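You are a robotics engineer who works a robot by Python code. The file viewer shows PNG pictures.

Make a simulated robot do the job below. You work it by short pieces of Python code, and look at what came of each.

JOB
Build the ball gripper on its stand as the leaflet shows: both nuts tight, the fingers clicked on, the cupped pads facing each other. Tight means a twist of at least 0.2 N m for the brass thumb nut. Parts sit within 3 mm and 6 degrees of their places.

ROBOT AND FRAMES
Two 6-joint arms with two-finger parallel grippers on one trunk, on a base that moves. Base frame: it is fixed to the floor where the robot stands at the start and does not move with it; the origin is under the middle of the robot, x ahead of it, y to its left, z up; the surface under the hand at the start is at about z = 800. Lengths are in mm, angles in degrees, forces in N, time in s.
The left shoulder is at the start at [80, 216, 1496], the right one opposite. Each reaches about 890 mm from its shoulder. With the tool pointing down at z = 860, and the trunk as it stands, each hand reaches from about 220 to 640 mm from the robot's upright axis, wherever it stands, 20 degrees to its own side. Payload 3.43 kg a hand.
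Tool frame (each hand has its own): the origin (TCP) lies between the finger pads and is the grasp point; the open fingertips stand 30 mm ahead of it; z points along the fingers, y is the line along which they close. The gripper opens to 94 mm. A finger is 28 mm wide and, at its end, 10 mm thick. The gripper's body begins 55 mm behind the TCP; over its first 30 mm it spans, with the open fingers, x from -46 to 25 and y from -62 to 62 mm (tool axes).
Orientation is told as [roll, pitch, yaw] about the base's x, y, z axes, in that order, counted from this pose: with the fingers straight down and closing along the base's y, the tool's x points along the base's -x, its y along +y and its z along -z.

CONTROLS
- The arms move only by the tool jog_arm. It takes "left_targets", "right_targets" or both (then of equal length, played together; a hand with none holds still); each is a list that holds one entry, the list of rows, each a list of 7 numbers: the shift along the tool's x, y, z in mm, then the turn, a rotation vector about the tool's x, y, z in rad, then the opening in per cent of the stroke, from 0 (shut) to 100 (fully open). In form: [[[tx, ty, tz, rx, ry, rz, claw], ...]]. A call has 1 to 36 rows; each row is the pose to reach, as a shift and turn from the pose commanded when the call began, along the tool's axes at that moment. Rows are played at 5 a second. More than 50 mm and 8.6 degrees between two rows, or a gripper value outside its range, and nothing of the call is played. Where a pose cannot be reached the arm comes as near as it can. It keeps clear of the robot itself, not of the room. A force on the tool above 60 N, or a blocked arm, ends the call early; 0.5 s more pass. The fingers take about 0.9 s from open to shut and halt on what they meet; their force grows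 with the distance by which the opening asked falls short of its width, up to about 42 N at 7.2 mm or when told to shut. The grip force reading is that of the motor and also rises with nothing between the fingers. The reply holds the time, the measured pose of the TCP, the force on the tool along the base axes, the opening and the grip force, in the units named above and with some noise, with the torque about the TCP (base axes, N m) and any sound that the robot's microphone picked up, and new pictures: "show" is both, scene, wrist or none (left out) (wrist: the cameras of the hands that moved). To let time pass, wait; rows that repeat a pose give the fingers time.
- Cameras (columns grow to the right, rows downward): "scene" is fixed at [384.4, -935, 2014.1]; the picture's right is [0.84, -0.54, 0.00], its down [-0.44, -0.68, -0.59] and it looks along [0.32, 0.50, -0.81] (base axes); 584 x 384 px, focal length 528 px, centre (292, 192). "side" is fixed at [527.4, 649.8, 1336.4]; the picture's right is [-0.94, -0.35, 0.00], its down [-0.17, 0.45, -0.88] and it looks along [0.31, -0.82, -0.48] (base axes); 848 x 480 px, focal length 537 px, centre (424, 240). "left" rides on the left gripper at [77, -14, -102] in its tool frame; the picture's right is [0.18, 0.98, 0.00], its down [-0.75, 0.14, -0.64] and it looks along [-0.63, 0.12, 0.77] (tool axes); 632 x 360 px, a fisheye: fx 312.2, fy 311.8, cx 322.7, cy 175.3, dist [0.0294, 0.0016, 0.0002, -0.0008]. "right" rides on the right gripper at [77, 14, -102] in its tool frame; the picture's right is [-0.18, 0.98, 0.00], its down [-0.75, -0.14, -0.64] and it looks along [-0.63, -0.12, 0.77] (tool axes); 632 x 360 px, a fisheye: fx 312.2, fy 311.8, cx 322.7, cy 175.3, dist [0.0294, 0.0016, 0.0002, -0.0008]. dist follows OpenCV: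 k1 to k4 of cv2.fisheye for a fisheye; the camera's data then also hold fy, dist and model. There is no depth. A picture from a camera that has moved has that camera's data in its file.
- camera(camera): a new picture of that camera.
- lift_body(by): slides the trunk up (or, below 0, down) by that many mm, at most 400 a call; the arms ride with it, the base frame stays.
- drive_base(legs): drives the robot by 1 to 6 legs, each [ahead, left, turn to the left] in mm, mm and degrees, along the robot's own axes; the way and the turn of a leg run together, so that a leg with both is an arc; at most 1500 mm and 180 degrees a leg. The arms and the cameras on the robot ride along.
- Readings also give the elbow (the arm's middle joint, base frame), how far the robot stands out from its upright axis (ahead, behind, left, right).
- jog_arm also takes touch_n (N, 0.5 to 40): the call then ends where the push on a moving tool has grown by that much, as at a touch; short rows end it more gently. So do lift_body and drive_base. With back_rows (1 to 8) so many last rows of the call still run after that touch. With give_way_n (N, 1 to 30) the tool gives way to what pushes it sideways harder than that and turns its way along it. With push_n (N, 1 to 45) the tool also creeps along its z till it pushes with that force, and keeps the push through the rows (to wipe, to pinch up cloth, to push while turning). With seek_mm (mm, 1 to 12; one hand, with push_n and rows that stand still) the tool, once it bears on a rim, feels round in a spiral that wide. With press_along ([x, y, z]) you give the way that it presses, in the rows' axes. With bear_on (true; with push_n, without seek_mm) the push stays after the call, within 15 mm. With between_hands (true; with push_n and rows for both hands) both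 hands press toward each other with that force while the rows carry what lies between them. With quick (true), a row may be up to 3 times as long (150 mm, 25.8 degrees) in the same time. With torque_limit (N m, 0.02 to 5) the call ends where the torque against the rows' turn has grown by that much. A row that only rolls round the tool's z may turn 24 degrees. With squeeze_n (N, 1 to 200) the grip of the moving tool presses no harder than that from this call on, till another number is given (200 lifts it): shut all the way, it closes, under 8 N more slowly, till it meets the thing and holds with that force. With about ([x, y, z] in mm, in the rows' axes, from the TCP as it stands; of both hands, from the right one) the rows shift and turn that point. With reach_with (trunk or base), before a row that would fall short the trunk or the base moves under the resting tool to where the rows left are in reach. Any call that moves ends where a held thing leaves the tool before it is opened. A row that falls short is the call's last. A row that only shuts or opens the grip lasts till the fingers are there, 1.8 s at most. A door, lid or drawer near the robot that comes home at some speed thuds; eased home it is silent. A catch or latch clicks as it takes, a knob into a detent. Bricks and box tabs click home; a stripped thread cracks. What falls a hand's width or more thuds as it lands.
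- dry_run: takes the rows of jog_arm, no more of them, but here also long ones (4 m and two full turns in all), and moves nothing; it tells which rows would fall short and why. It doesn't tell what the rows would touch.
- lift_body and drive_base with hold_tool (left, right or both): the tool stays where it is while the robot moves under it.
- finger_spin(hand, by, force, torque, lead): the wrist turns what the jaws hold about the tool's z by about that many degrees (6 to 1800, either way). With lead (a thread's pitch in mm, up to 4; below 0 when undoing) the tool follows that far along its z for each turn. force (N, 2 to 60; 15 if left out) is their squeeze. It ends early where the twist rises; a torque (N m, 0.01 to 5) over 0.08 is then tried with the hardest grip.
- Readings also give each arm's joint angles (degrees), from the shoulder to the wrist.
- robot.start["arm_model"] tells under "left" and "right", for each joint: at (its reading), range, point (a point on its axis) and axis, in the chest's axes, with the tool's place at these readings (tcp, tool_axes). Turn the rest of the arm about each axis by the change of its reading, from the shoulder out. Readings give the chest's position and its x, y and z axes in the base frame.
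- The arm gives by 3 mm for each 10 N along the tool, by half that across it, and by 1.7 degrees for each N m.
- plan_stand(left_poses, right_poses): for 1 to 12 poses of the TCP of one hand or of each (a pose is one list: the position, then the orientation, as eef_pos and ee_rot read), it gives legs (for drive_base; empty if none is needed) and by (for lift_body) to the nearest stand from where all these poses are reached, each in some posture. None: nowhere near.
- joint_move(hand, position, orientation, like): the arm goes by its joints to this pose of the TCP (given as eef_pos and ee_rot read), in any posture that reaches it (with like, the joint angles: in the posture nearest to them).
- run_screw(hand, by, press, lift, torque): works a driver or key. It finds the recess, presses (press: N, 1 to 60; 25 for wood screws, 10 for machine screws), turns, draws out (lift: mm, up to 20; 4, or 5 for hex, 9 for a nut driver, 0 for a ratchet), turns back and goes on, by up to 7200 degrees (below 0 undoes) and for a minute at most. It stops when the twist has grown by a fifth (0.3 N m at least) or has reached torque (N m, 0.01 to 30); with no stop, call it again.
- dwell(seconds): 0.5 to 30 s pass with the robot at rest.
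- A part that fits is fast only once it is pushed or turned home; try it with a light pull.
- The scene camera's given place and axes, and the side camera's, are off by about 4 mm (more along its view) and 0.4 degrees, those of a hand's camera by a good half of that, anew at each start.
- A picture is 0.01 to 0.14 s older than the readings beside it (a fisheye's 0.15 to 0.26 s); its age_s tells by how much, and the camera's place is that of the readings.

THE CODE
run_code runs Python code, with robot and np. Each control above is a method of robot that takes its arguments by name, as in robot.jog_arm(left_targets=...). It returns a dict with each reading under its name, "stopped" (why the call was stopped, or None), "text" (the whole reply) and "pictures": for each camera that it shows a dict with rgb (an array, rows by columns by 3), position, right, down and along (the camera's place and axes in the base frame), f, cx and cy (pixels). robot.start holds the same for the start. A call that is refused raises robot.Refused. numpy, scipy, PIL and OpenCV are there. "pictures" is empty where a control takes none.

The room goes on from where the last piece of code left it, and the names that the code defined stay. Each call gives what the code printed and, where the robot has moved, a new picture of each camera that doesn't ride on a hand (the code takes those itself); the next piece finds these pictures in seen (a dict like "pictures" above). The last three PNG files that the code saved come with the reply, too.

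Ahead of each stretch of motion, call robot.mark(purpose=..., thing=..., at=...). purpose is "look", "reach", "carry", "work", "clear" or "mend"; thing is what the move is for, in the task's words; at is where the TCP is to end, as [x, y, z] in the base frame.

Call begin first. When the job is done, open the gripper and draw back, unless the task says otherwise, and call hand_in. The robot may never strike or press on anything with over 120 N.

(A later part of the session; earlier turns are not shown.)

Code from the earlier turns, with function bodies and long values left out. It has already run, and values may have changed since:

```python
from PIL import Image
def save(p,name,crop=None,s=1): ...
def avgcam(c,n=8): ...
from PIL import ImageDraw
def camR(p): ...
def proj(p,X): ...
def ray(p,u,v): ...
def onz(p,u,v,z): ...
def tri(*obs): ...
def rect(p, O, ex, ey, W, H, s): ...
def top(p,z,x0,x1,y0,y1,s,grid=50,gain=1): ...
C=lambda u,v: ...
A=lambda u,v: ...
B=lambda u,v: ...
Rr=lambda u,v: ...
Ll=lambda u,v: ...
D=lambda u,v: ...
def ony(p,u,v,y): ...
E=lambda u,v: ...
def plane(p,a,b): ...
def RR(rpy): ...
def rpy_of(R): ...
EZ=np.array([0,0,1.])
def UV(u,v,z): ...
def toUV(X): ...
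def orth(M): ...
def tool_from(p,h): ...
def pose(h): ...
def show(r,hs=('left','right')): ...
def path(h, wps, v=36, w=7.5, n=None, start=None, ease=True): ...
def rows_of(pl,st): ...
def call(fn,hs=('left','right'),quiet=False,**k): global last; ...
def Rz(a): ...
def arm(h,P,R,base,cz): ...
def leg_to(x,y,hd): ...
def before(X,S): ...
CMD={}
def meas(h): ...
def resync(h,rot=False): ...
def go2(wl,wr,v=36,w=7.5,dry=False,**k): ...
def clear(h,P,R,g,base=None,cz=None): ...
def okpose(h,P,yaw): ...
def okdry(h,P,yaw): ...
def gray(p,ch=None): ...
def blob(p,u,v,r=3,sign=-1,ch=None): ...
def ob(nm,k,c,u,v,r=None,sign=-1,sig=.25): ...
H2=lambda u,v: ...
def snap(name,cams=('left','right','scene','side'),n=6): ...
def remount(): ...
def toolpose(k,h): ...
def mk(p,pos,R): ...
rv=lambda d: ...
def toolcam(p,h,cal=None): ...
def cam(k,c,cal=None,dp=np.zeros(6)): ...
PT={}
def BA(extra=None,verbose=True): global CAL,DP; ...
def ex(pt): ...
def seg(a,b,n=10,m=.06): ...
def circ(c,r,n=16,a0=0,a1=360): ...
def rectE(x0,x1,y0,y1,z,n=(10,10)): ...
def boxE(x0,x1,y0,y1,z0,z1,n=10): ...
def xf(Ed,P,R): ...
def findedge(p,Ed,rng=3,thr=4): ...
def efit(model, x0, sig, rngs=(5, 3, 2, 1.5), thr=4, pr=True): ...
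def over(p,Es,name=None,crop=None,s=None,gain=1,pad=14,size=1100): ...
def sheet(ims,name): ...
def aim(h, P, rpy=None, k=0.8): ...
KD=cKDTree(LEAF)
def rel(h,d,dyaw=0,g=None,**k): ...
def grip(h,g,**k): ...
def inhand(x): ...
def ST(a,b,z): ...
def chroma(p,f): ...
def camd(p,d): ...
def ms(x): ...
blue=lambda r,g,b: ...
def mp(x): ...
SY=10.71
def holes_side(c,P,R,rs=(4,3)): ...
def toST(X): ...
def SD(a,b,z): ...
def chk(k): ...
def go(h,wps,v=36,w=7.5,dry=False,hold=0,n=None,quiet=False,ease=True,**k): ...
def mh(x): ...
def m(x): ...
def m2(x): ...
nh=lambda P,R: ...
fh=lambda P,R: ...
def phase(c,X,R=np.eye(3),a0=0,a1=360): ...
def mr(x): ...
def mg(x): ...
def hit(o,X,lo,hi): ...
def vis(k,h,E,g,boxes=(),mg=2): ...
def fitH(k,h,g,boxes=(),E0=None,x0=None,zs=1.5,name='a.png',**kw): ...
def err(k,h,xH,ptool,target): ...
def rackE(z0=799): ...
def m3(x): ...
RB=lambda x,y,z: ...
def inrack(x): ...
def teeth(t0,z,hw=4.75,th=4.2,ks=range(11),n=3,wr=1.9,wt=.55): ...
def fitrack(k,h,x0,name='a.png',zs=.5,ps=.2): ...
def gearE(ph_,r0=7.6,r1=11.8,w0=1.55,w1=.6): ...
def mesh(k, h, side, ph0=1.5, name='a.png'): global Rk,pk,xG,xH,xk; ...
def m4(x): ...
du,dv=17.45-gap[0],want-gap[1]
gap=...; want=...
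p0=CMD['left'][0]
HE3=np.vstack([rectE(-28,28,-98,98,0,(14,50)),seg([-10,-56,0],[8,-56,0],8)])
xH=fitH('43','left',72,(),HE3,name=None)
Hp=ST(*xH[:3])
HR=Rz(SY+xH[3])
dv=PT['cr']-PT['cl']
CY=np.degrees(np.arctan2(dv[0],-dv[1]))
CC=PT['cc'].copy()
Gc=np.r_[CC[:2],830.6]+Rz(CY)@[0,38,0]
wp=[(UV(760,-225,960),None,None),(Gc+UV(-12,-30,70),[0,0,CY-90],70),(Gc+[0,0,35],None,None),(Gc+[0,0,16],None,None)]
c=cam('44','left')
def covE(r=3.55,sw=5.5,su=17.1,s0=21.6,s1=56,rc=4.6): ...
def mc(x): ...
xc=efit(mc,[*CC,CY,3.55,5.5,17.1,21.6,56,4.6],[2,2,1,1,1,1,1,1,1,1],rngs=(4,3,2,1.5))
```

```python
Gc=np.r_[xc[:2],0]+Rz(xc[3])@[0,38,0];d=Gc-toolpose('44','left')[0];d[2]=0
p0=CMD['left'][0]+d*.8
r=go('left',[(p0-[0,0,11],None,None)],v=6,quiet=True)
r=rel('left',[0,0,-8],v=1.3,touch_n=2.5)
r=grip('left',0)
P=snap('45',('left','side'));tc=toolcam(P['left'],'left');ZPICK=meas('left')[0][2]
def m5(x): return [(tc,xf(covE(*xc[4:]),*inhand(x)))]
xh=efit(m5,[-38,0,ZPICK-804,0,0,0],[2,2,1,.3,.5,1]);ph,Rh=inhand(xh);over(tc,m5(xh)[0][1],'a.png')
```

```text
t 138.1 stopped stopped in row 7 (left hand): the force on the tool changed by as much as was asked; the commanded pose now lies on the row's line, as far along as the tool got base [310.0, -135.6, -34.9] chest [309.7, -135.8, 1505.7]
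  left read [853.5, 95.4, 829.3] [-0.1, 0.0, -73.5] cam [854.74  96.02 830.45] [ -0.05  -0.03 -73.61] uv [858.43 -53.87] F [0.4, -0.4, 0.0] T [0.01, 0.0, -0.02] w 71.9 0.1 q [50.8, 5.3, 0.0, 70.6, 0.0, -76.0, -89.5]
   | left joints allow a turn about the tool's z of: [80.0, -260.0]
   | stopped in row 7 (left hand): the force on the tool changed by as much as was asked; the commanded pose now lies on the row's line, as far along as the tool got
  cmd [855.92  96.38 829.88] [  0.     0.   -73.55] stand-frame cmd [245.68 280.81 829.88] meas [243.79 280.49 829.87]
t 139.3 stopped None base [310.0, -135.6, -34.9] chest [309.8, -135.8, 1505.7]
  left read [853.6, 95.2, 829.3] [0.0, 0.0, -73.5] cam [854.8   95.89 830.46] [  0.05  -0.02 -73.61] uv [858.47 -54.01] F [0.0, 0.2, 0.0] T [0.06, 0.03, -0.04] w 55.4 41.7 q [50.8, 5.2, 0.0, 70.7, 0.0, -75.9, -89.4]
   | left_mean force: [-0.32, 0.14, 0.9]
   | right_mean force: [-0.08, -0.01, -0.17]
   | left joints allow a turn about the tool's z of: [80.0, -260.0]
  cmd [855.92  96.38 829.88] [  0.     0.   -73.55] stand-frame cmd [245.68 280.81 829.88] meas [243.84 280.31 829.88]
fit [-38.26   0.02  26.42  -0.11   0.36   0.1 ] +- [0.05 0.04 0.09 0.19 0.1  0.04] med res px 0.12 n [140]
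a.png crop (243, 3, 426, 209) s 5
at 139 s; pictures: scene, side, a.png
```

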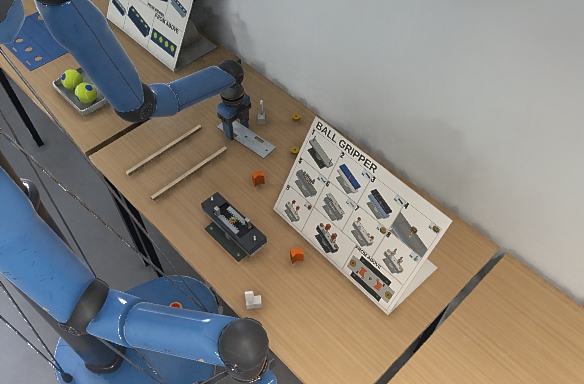

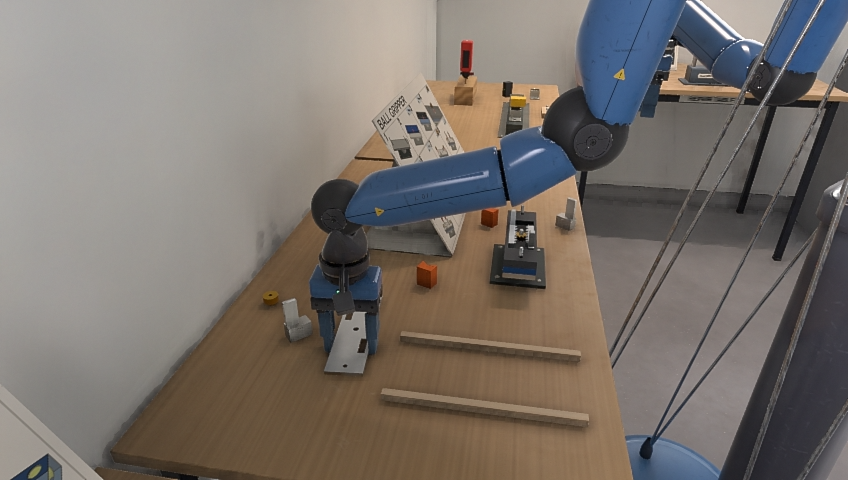

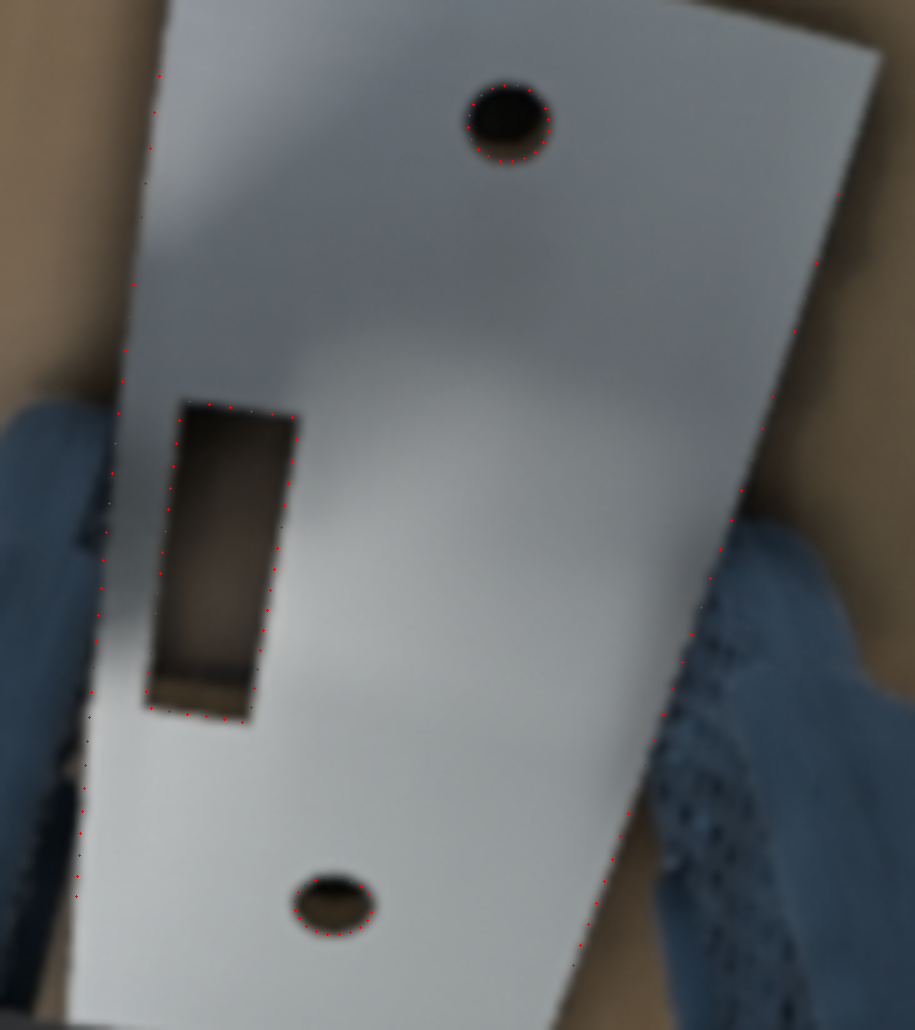

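```python
robot.mark(purpose='carry',thing='cover plate',at=ST(0,38,899).round().tolist())
r=rel('left',[0,0,20],v=8,quiet=True)
P=snap('46',('left',));tc=toolcam(P['left'],'left');x2=efit(m5,xh,[2,2,1,.3,3,1])
if abs(x2[2]-xh[2])<.8:
    p0=CMD['left'][0];T=ST(.6,37.4,928.5)
    wp=[(p0+UV(-10,-5,45),None,None),(UV(745,-200,945),None,None),(T+SD(15,10,22),[0,0,SY-90+.2],None),(T+[0,0,15],None,None),(T,None,None)]
    pl=go('left',wp,v=26,dry=True);print(min(KD.query(x[0]+np.array([[-137,y,30] for y in(-28,0,28)])@x[1].T)[0].min() for x in pl))
    r=go('left',wp,v=26,hold=2)
    def chk2(k):
        global tc,xh,ph,Rh
        P=snap(k,('left','side'));tc=toolcam(P['left'],'left');c=cam(k,'left');Pt,Rt=toolpose(k,'left');Pp=Pt+Rt@ph;Rp=Rt@Rh
        efit(m5,xh,[2,2,1,.3,3,1],rngs=(2,1.5))
        cs=cam(k,'side');o,y=holes_side(cs,Pp,Rp,(3,2.6));print('side',[toST(x) for x in o],y,'kin',toST(Pp+Rp@[0,85,0]),toST(Pp+Rp@[0,-85,0]))
        hole=Pp+Rp@[0,85,0];po=Pp+Rp@[-17.37,40,0]
        i1=over(c,[circ(ST(0,85,886),3),circ(np.r_[hole[:2],886],3)],pad=20,size=550,gain=1.3)
        i2=over(c,[xf(rectE(-5,5,-6,6,0,(5,5)),ST(-17.1,40,893.5),Rz(SY)),xf(rectE(-5,5,-6,6,0,(5,5)),np.r_[po[:2],893.5],Rp)],pad=25,size=700,gain=1.3)
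        sheet([i1,i2,over(cs,[np.vstack([seg(ST(0,y,842),ST(0,y,915),12,0) for y in(85,-85)])],crop=(495,180,550,290),s=8,gain=1.3)],'a.png')
    chk2('47')
```

```text
fit [-38.24   0.01  26.37  -0.11   0.24   0.13] +- [0.05 0.04 0.09 0.19 0.1  0.04] med res px 0.14 n [140]
17 every row is in reach
28.5639119356982
t 144.4 stopped None base [310.0, -135.6, -34.9] chest [310.0, -135.8, 1505.7]
  left read [660.5, -189.0, 928.9] [-0.1, 0.2, -79.2] cam [ 660.39 -187.63  928.48] [ -0.12   0.23 -79.28] uv [ 617.77 -299.46] F [-0.4, -0.2, -2.0] T [0.08, 0.01, -0.01] w 55.4 41.7 q [-14.0, -17.6, 0.0, 111.4, 0.0, -94.0, -30.4]
   | left_mean force: [-0.09, -0.36, -1.55]
   | right_mean force: [-0.29, 0.28, 0.19]
   | left joints allow a turn about the tool's z of: [140.0, -200.0]
  cmd [ 660.34 -188.34  928.5 ] [  0.     0.   -79.09] stand-frame cmd [  0.6  37.4 928.5] meas [  0.71  37.4  928.69]
fit [-38.32  -0.01  26.45  -0.1    0.23   0.12] +- [0.06 0.04 0.09 0.18 0.1  0.04] med res px 0.14 n [140]
side [array([  0.75,  86.22, 902.97]), array([  0.87, -85.39, 901.29])] 10.750356821703205 kin [  0.78  84.24 902.97] [  0.65 -85.75 901.29]
at 144 s; pictures: scene, side, a.png
```

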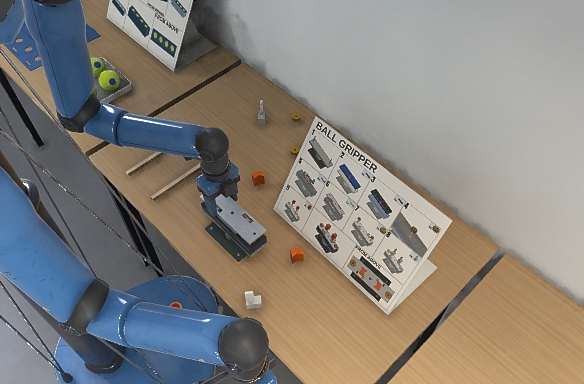

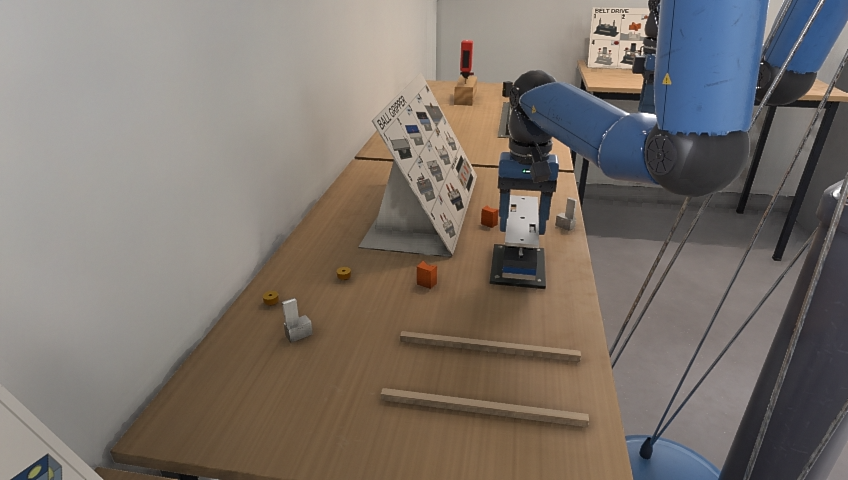

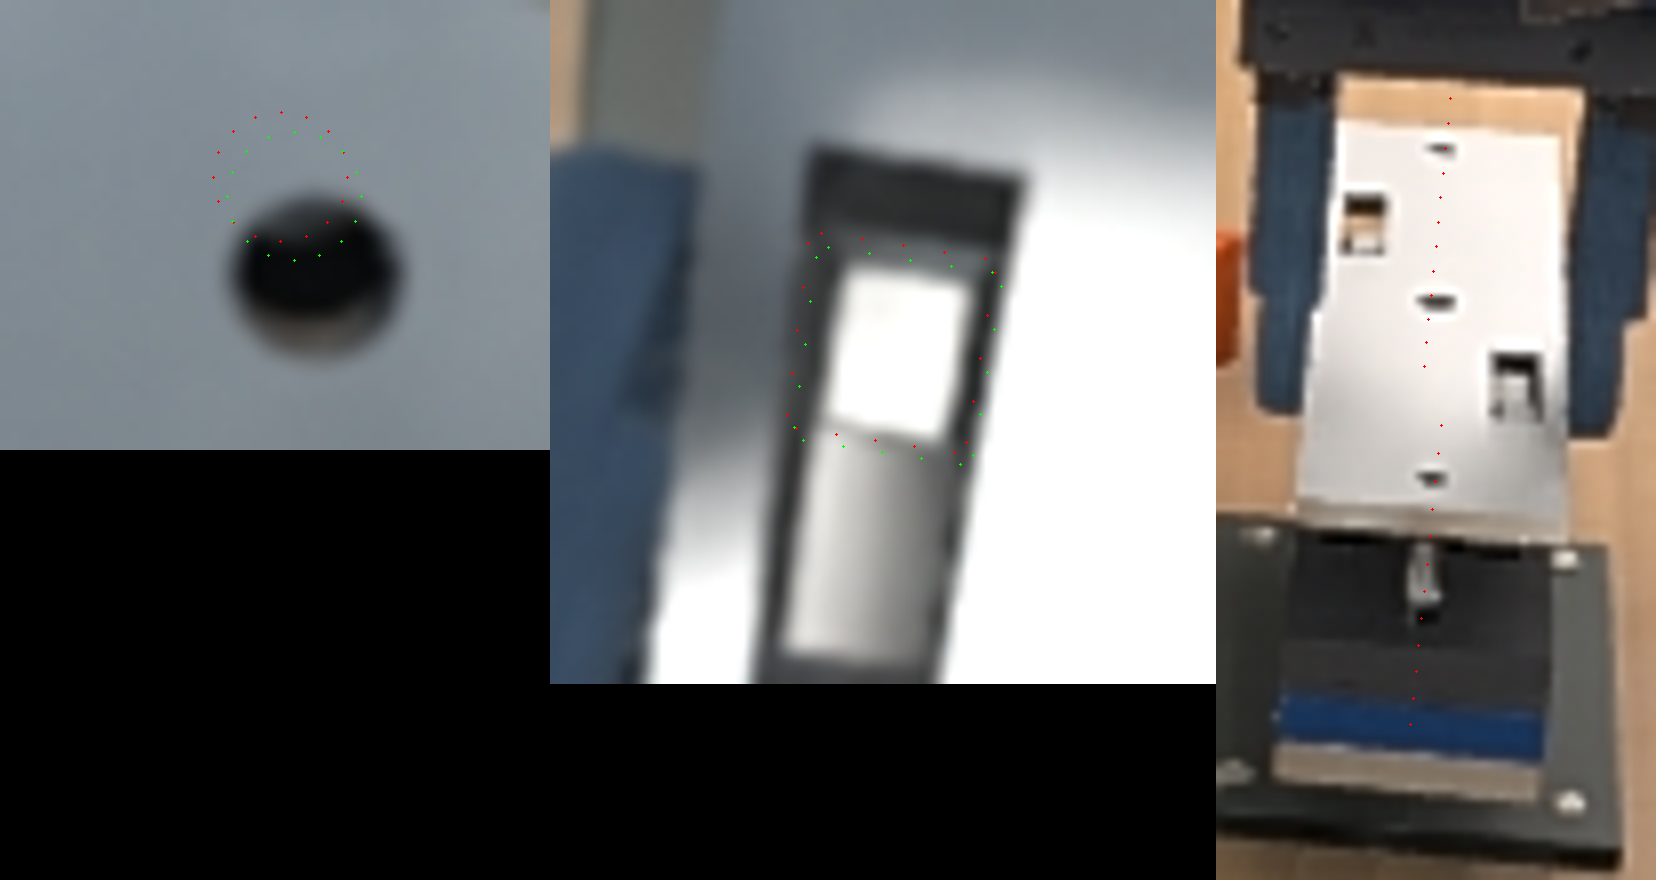

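```python
r=rel('left',SD(-.5,0,-10.5),v=1.6,touch_n=2.5,hold=1);chk2('48')
```

```text
t 146.5 stopped None base [310.0, -135.6, -34.9] chest [309.9, -135.9, 1505.7]
  left read [659.9, -188.6, 917.6] [-0.1, 0.2, -79.2] cam [ 661.34 -188.18  918.68] [ -0.1    0.23 -79.19] uv [ 618.62 -300.16] F [-0.2, 1.2, -2.1] T [0.05, 0.05, -0.01] w 55.4 42.2 q [-13.9, -17.5, 0.0, 109.5, 0.0, -92.3, -30.4]
   | left joints allow a turn about the tool's z of: [140.0, -200.0]
  cmd [ 659.85 -188.43  918.  ] [  0.     0.   -79.09] stand-frame cmd [  0.1  37.4 918. ] meas [  0.87  37.3  918.14]
fit [-38.3    0.01  26.45  -0.05   0.22   0.12] +- [0.06 0.04 0.09 0.19 0.11 0.04] med res px 0.17 n [139]
side [array([  0.59,  85.3 , 892.42]), array([  1.  , -85.56, 890.74])] 10.849303040956713 kin [  0.92  84.14 892.42] [  0.89 -85.86 890.74]
at 147 s; pictures: scene, side, a.png
```

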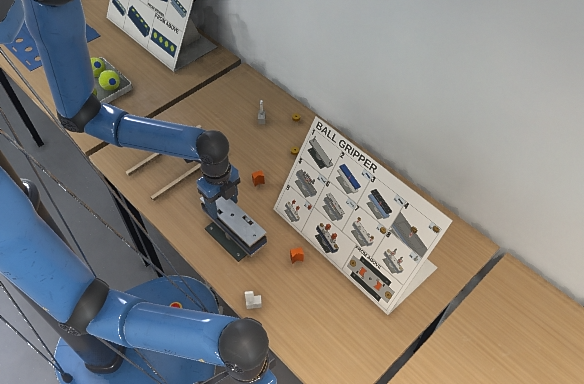

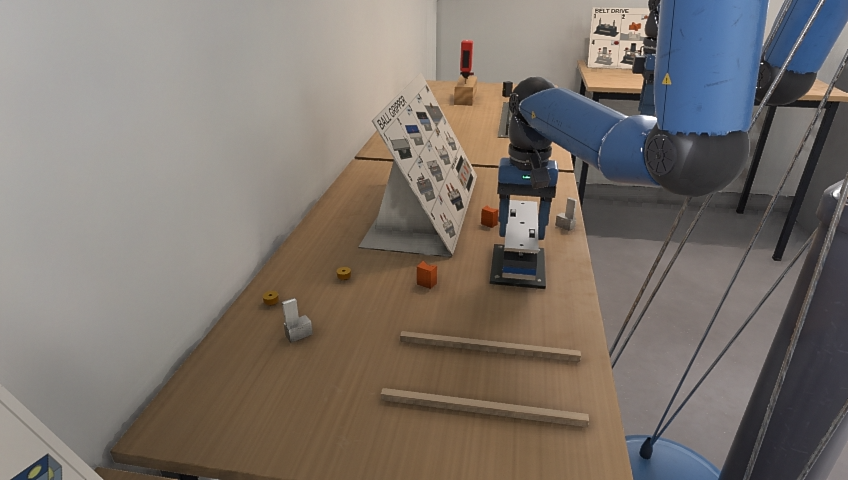

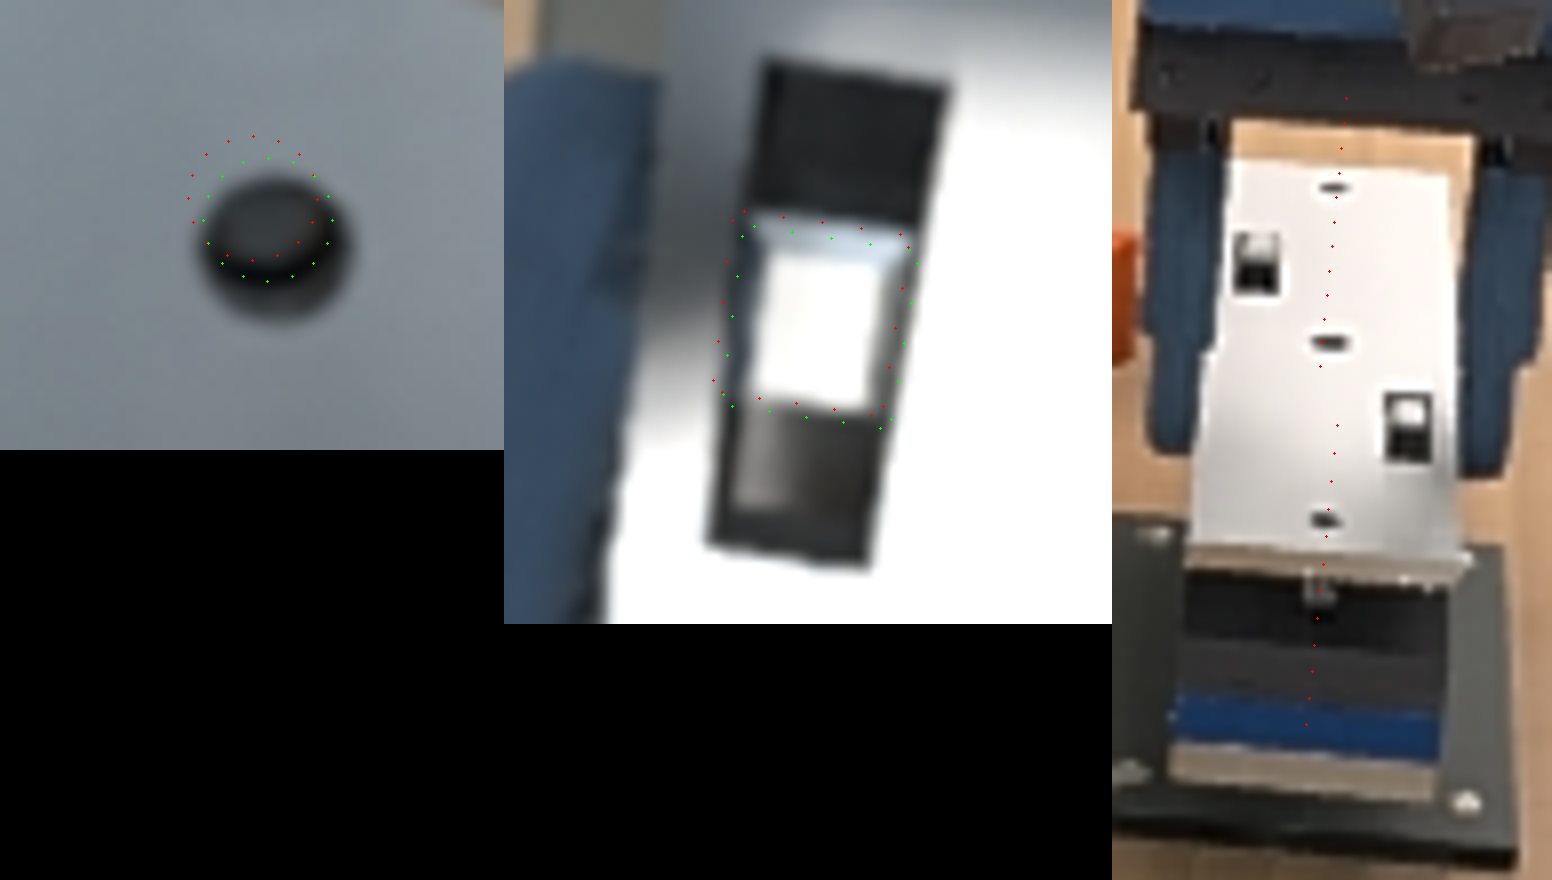

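```python
r=rel('left',SD(-.2,0,-20.5),-.1,v=2,touch_n=3,hold=1);chk2('49')
```

```text
t 148.5 stopped stopped in row 8 (left hand): the force on the tool changed by as much as was asked; the commanded pose now lies on the row's line, as far along as the tool got base [310.0, -135.6, -34.9] chest [309.9, -136.0, 1505.7]
  left read [658.9, -189.5, 909.1] [-0.1, 0.2, -79.2] cam [ 660.04 -187.69  909.74] [ -0.15   0.26 -79.28] uv [ 617.42 -299.46] F [0.3, 0.7, -2.3] T [0.05, 0.03, -0.01] w 55.4 41.7 q [-14.0, -17.4, 0.0, 107.8, 0.0, -90.6, -30.3]
   | left joints allow a turn about the tool's z of: [140.0, -200.0]
   | stopped in row 8 (left hand): the force on the tool changed by as much as was asked; the commanded pose now lies on the row's line, as far along as the tool got
  cmd [ 659.77 -188.45  909.44] [  0.     0.   -79.13] stand-frame cmd [  0.02  37.4  909.44] meas [ -0.3   37.31 909.42]
fit [-38.14   0.    26.16   0.35   0.04   0.15] +- [0.08 0.04 0.11 0.27 0.12 0.04] med res px 0.21 n [140]
side [array([  0.81,  84.56, 883.71]), array([  0.69, -88.32, 882.  ])] 10.672350948868823 kin [ -0.23  84.15 883.71] [ -0.36 -85.84 882.  ]
at 149 s; pictures: scene, side, a.png
```

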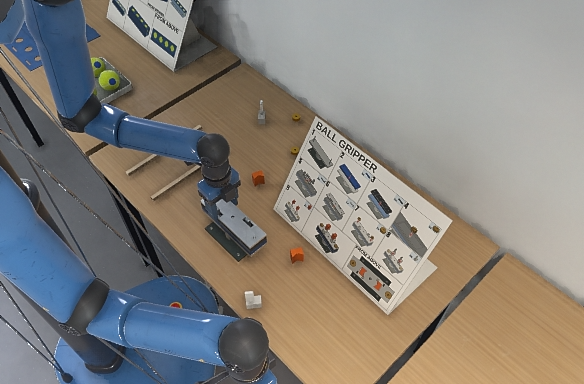

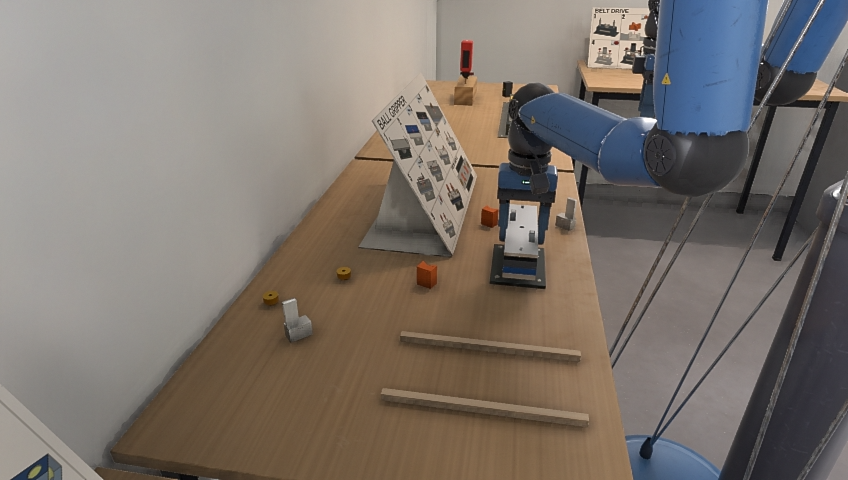

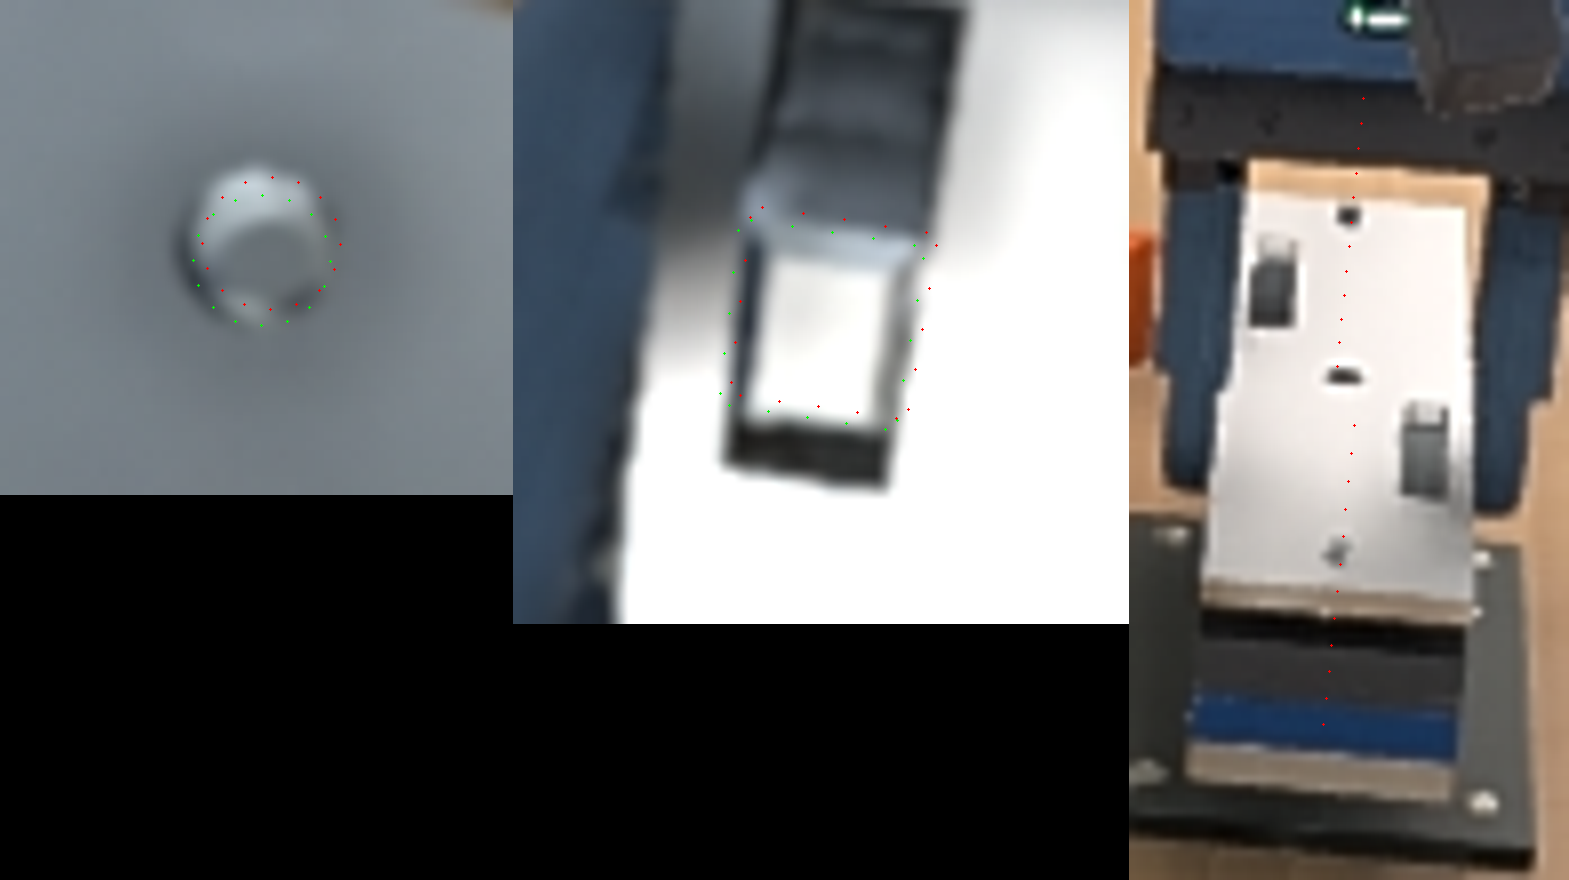

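```python
c=cam('49','left');Pt,Rt=toolpose('49','left');Pp=Pt+Rt@ph;Rp=Rt@Rh
i1=over(c,[circ(Pp,4.4,24),circ(Pp-[0,0,4],4.4,24)],pad=12,size=800,gain=1.2)
q=dict(c);q['rgb']=255*(c['rgb']/255)**.5;i2=over(q,[circ(Pp-[0,0,4],3,24)],pad=15,size=800)
sheet([i1,i2],'a.png')
c43=cam('43','left');print(HR.T@(onz(c43,*blob(c43,220+404/6-.5,706/6-.5,4.2,1),879)-Hp))
```

```text
[-0.02  1.21 11.36]
at 149 s; pictures: a.png
```

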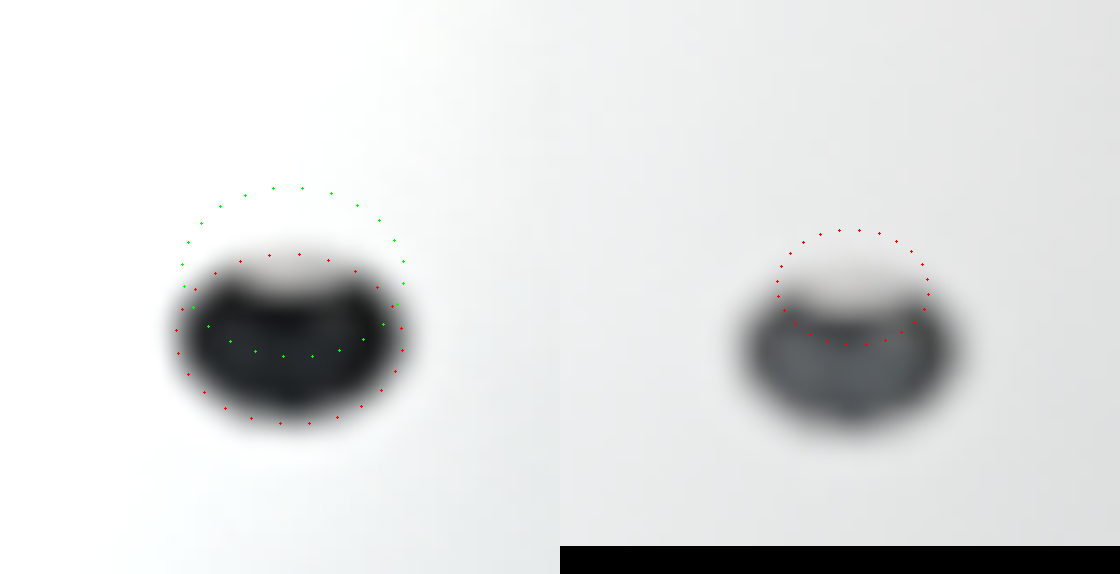

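```python
p0=CMD['left'][0]+SD(0,.7,.4)
r=go('left',[(p0,None,None)],n=1,hold=1,quiet=True)
r=rel('left',[0,0,-4],v=1.3,touch_n=5,hold=1);chk2('50')
```

```text
t 150.4 stopped None base [310.0, -135.6, -34.9] chest [309.8, -135.9, 1505.7]
  left read [660.6, -188.5, 905.8] [-0.1, 0.2, -79.2] cam [ 660.98 -188.65  905.62] [ -0.03   0.14 -79.28] uv [ 618.18 -300.56] F [-0.4, -0.6, -1.4] T [0.08, 0.04, 0.02] w 55.4 41.8 q [-13.8, -17.5, 0.0, 107.3, 0.0, -90.0, -30.5]
   | left joints allow a turn about the tool's z of: [140.0, -200.0]
  cmd [ 659.64 -187.76  905.84] [  0.     0.   -79.13] stand-frame cmd [  0.02  38.1  905.84] meas [  1.    37.08 905.71]
fit [-39.09   0.04  27.4   -0.99   0.77   0.03] +- [0.08 0.05 0.11 0.31 0.13 0.05] med res px 0.32 n [139]
side [array([  1.29,  82.69, 879.96]), array([  0.62, -92.71, 878.38])] 10.491224113711361 kin [  1.09  83.9  879.96] [  0.96 -86.09 878.38]
at 150 s; pictures: scene, side, a.png
```

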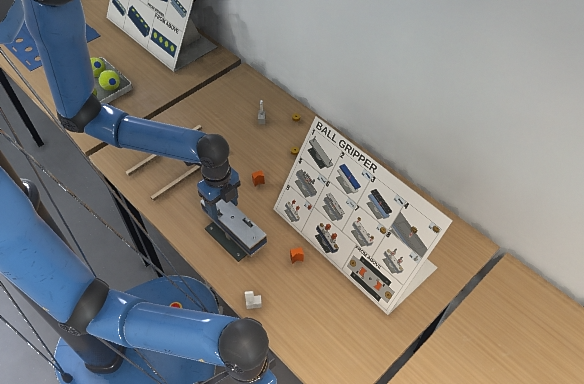

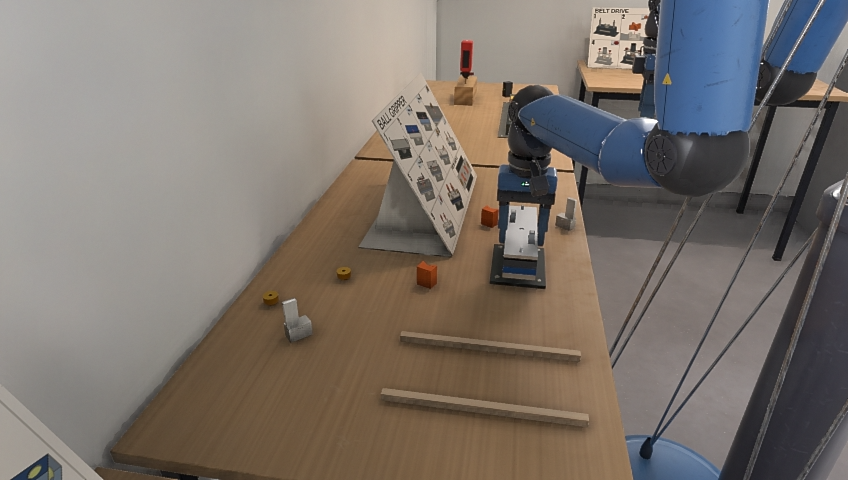

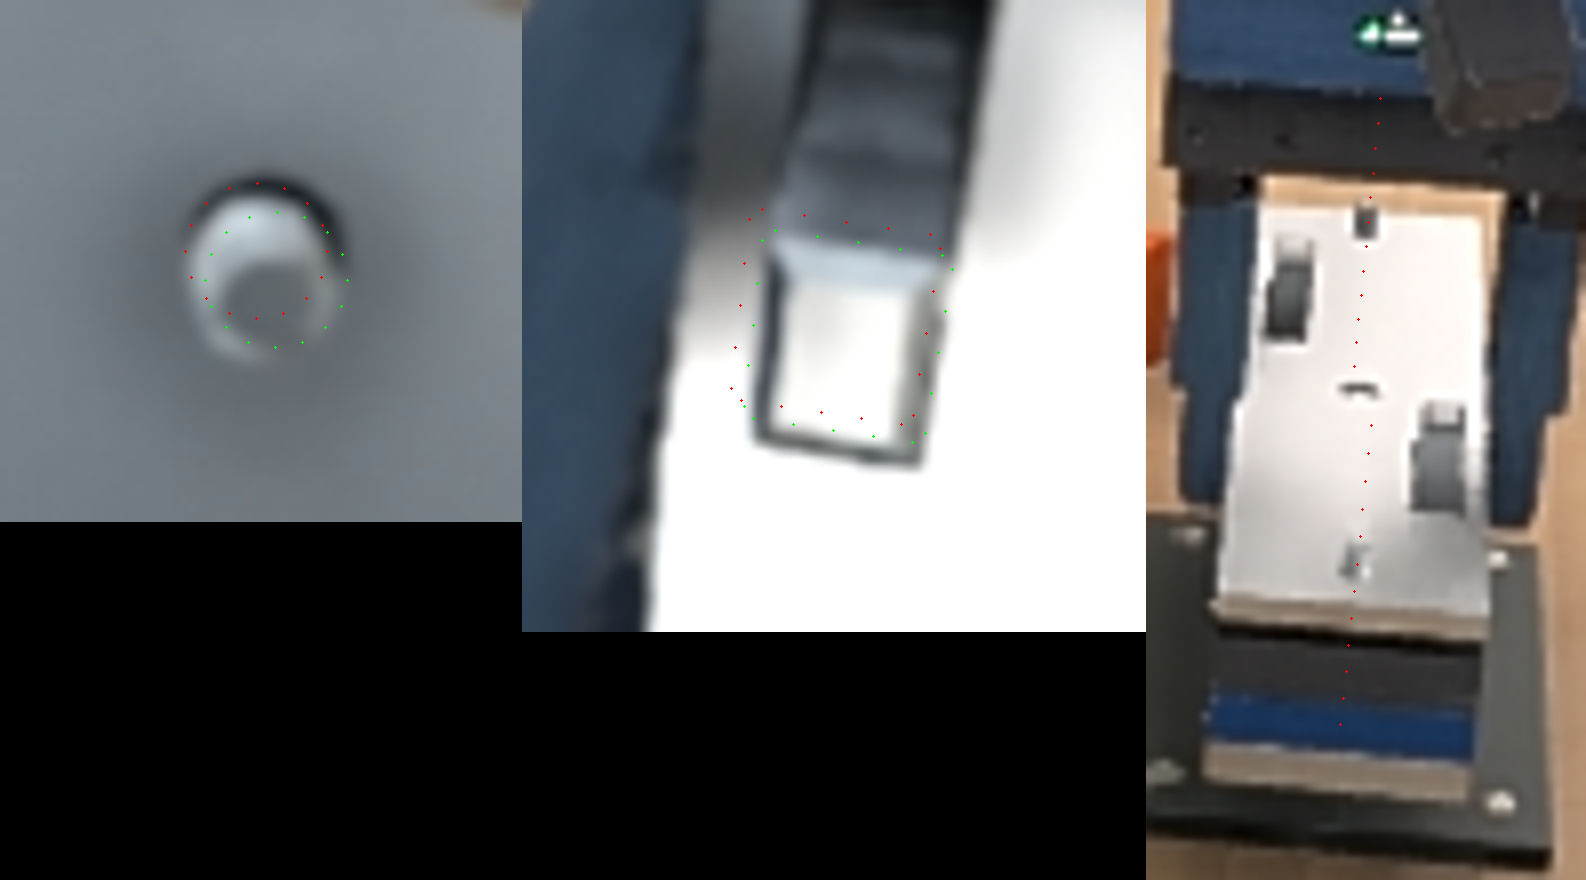

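```python
p0=CMD['left'][0]+SD(-.2,-.5,0)
r=go('left',[(p0-[0,0,.8],None,None),(p0-[0,0,8.5],None,None)],v=1.4,touch_n=4,hold=1);chk2('51')
```

```text
t 152.1 stopped stopped in row 6 (left hand): the force on the tool changed by as much as was asked; the commanded pose now lies on the row's line, as far along as the tool got base [310.0, -135.6, -34.9] chest [309.9, -135.9, 1505.7]
  left read [660.6, -188.0, 901.9] [0.0, 0.1, -79.2] cam [ 661.08 -188.1   902.23] [  0.08   0.08 -79.22] uv [ 618.37 -300.03] F [-0.2, -0.1, -1.2] T [0.03, 0.03, -0.01] w 55.4 41.6 q [-13.9, -17.4, 0.0, 106.5, -0.1, -89.1, -30.4]
   | left joints allow a turn about the tool's z of: [140.0, -200.0]
   | stopped in row 6 (left hand): the force on the tool changed by as much as was asked; the commanded pose now lies on the row's line, as far along as the tool got
  cmd [ 659.53 -188.29  902.06] [  0.     0.   -79.13] stand-frame cmd [ -0.18  37.6  902.06] meas [  1.15  37.59 902.07]
fit [-39.03  -0.    26.91  -1.44   0.25   0.03] +- [0.07 0.06 0.12 0.41 0.14 0.05] med res px 0.31 n [132]
side [array([  0.55,  83.4 , 876.25]), array([  0.77, -94.04, 874.93])] 10.780227085546429 kin [  1.26  84.37 876.25] [  1.21 -85.62 874.93]
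at 152 s; pictures: scene, side, a.png
```

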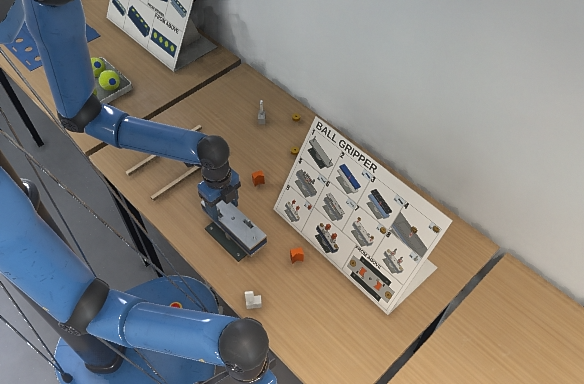

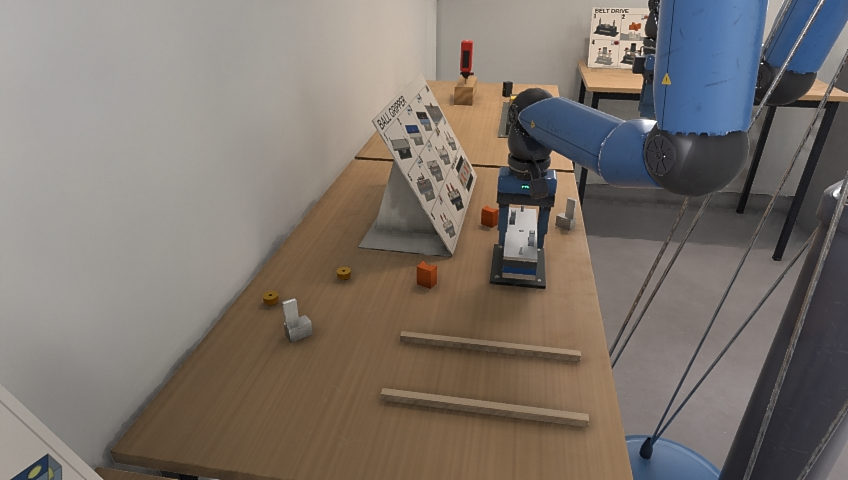

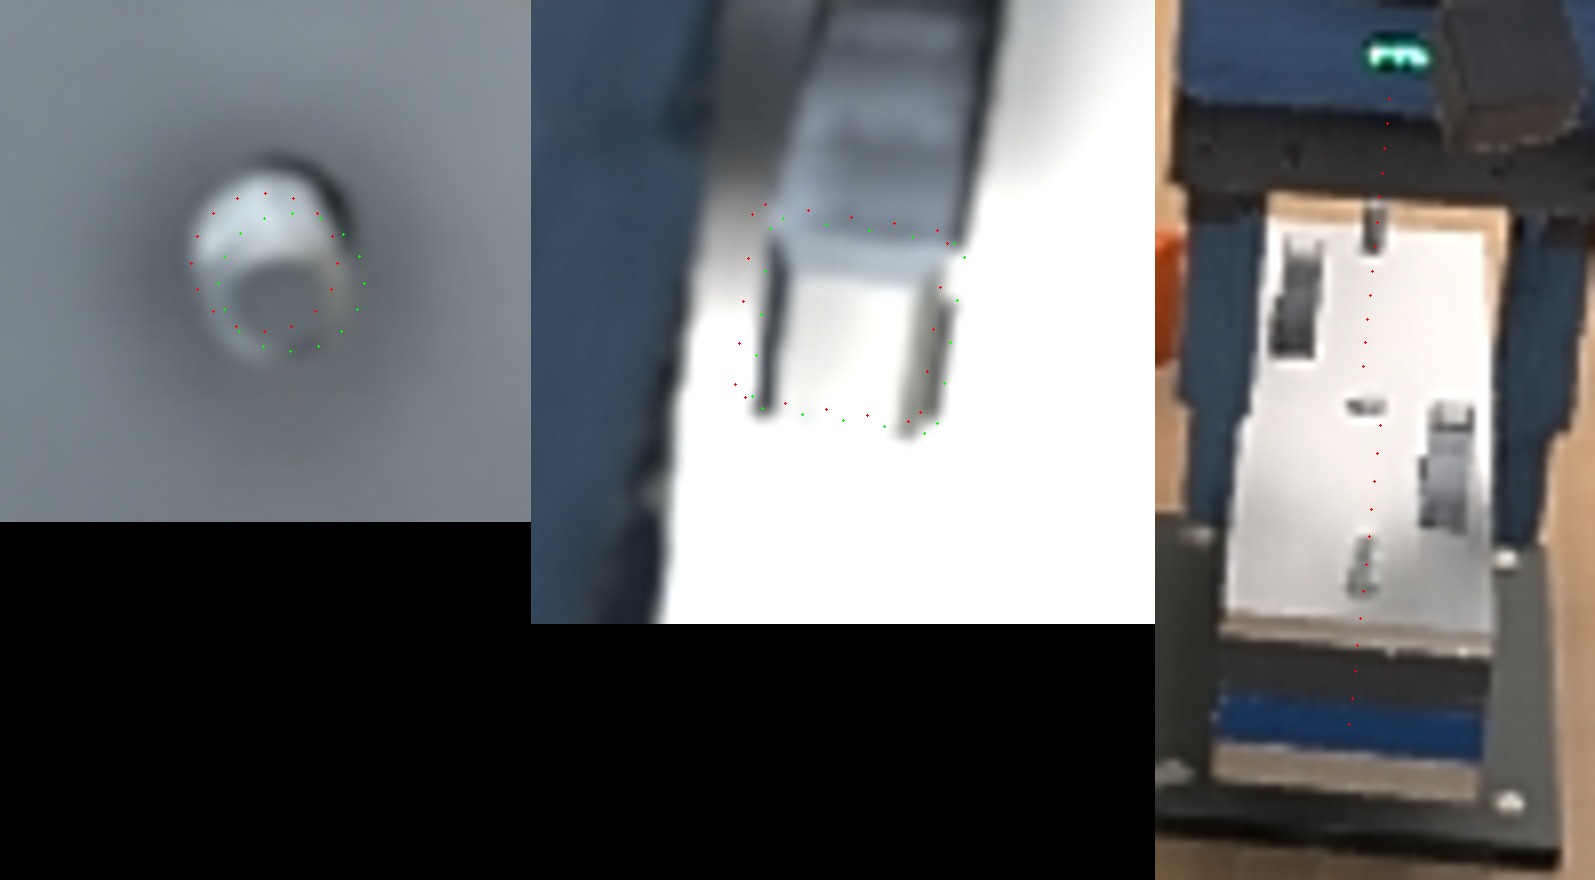

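```python
r=rel('left',[0,0,-2.2],n=2,hold=2)
def endview(k,zt=900):
    im=Image.fromarray(np.clip(rect(cam(k,'side'),ST(40,98,zt),SD(-1,0,0),-EZ,80,70,7)*1.6,0,255).astype(np.uint8));d=ImageDraw.Draw(im)
    for z in range(zt-65,zt,5): d.line([0,(zt-z)*7,50,(zt-z)*7],fill=(255,255,0));d.text((0,(zt-z)*7),str(z))
    return im
P=snap('52',n=10);sheet([endview(k) for k in('43','51','52')],'a.png');save(P['scene'],'b.png',(190,170,290,270),10)
```

```text
t 152.9 stopped None base [310.0, -135.5, -34.9] chest [309.3, -135.7, 1505.7]
  left read [659.4, -187.5, 901.6] [0.1, 0.0, -79.1] cam [ 659.81 -188.92  902.09] [  0.1    0.11 -79.2 ] uv [ 616.98 -300.63] F [-1.6, 0.2, 4.0] T [0.07, -0.05, -0.02] w 55.4 41.8 q [-14.1, -17.4, 0.0, 106.4, -0.1, -89.0, -30.3]
   | left_mean force: [-0.49, 0.75, 3.22]
   | right_mean force: [0.2, -0.23, -0.13]
   | left joints allow a turn about the tool's z of: [140.0, -200.0]
  cmd [ 659.53 -188.29  899.86] [  0.     0.   -79.13] stand-frame cmd [ -0.18  37.6  899.86] meas [ -0.1   37.66 901.85]
at 153 s; pictures: scene, side, a.png, b.png
```

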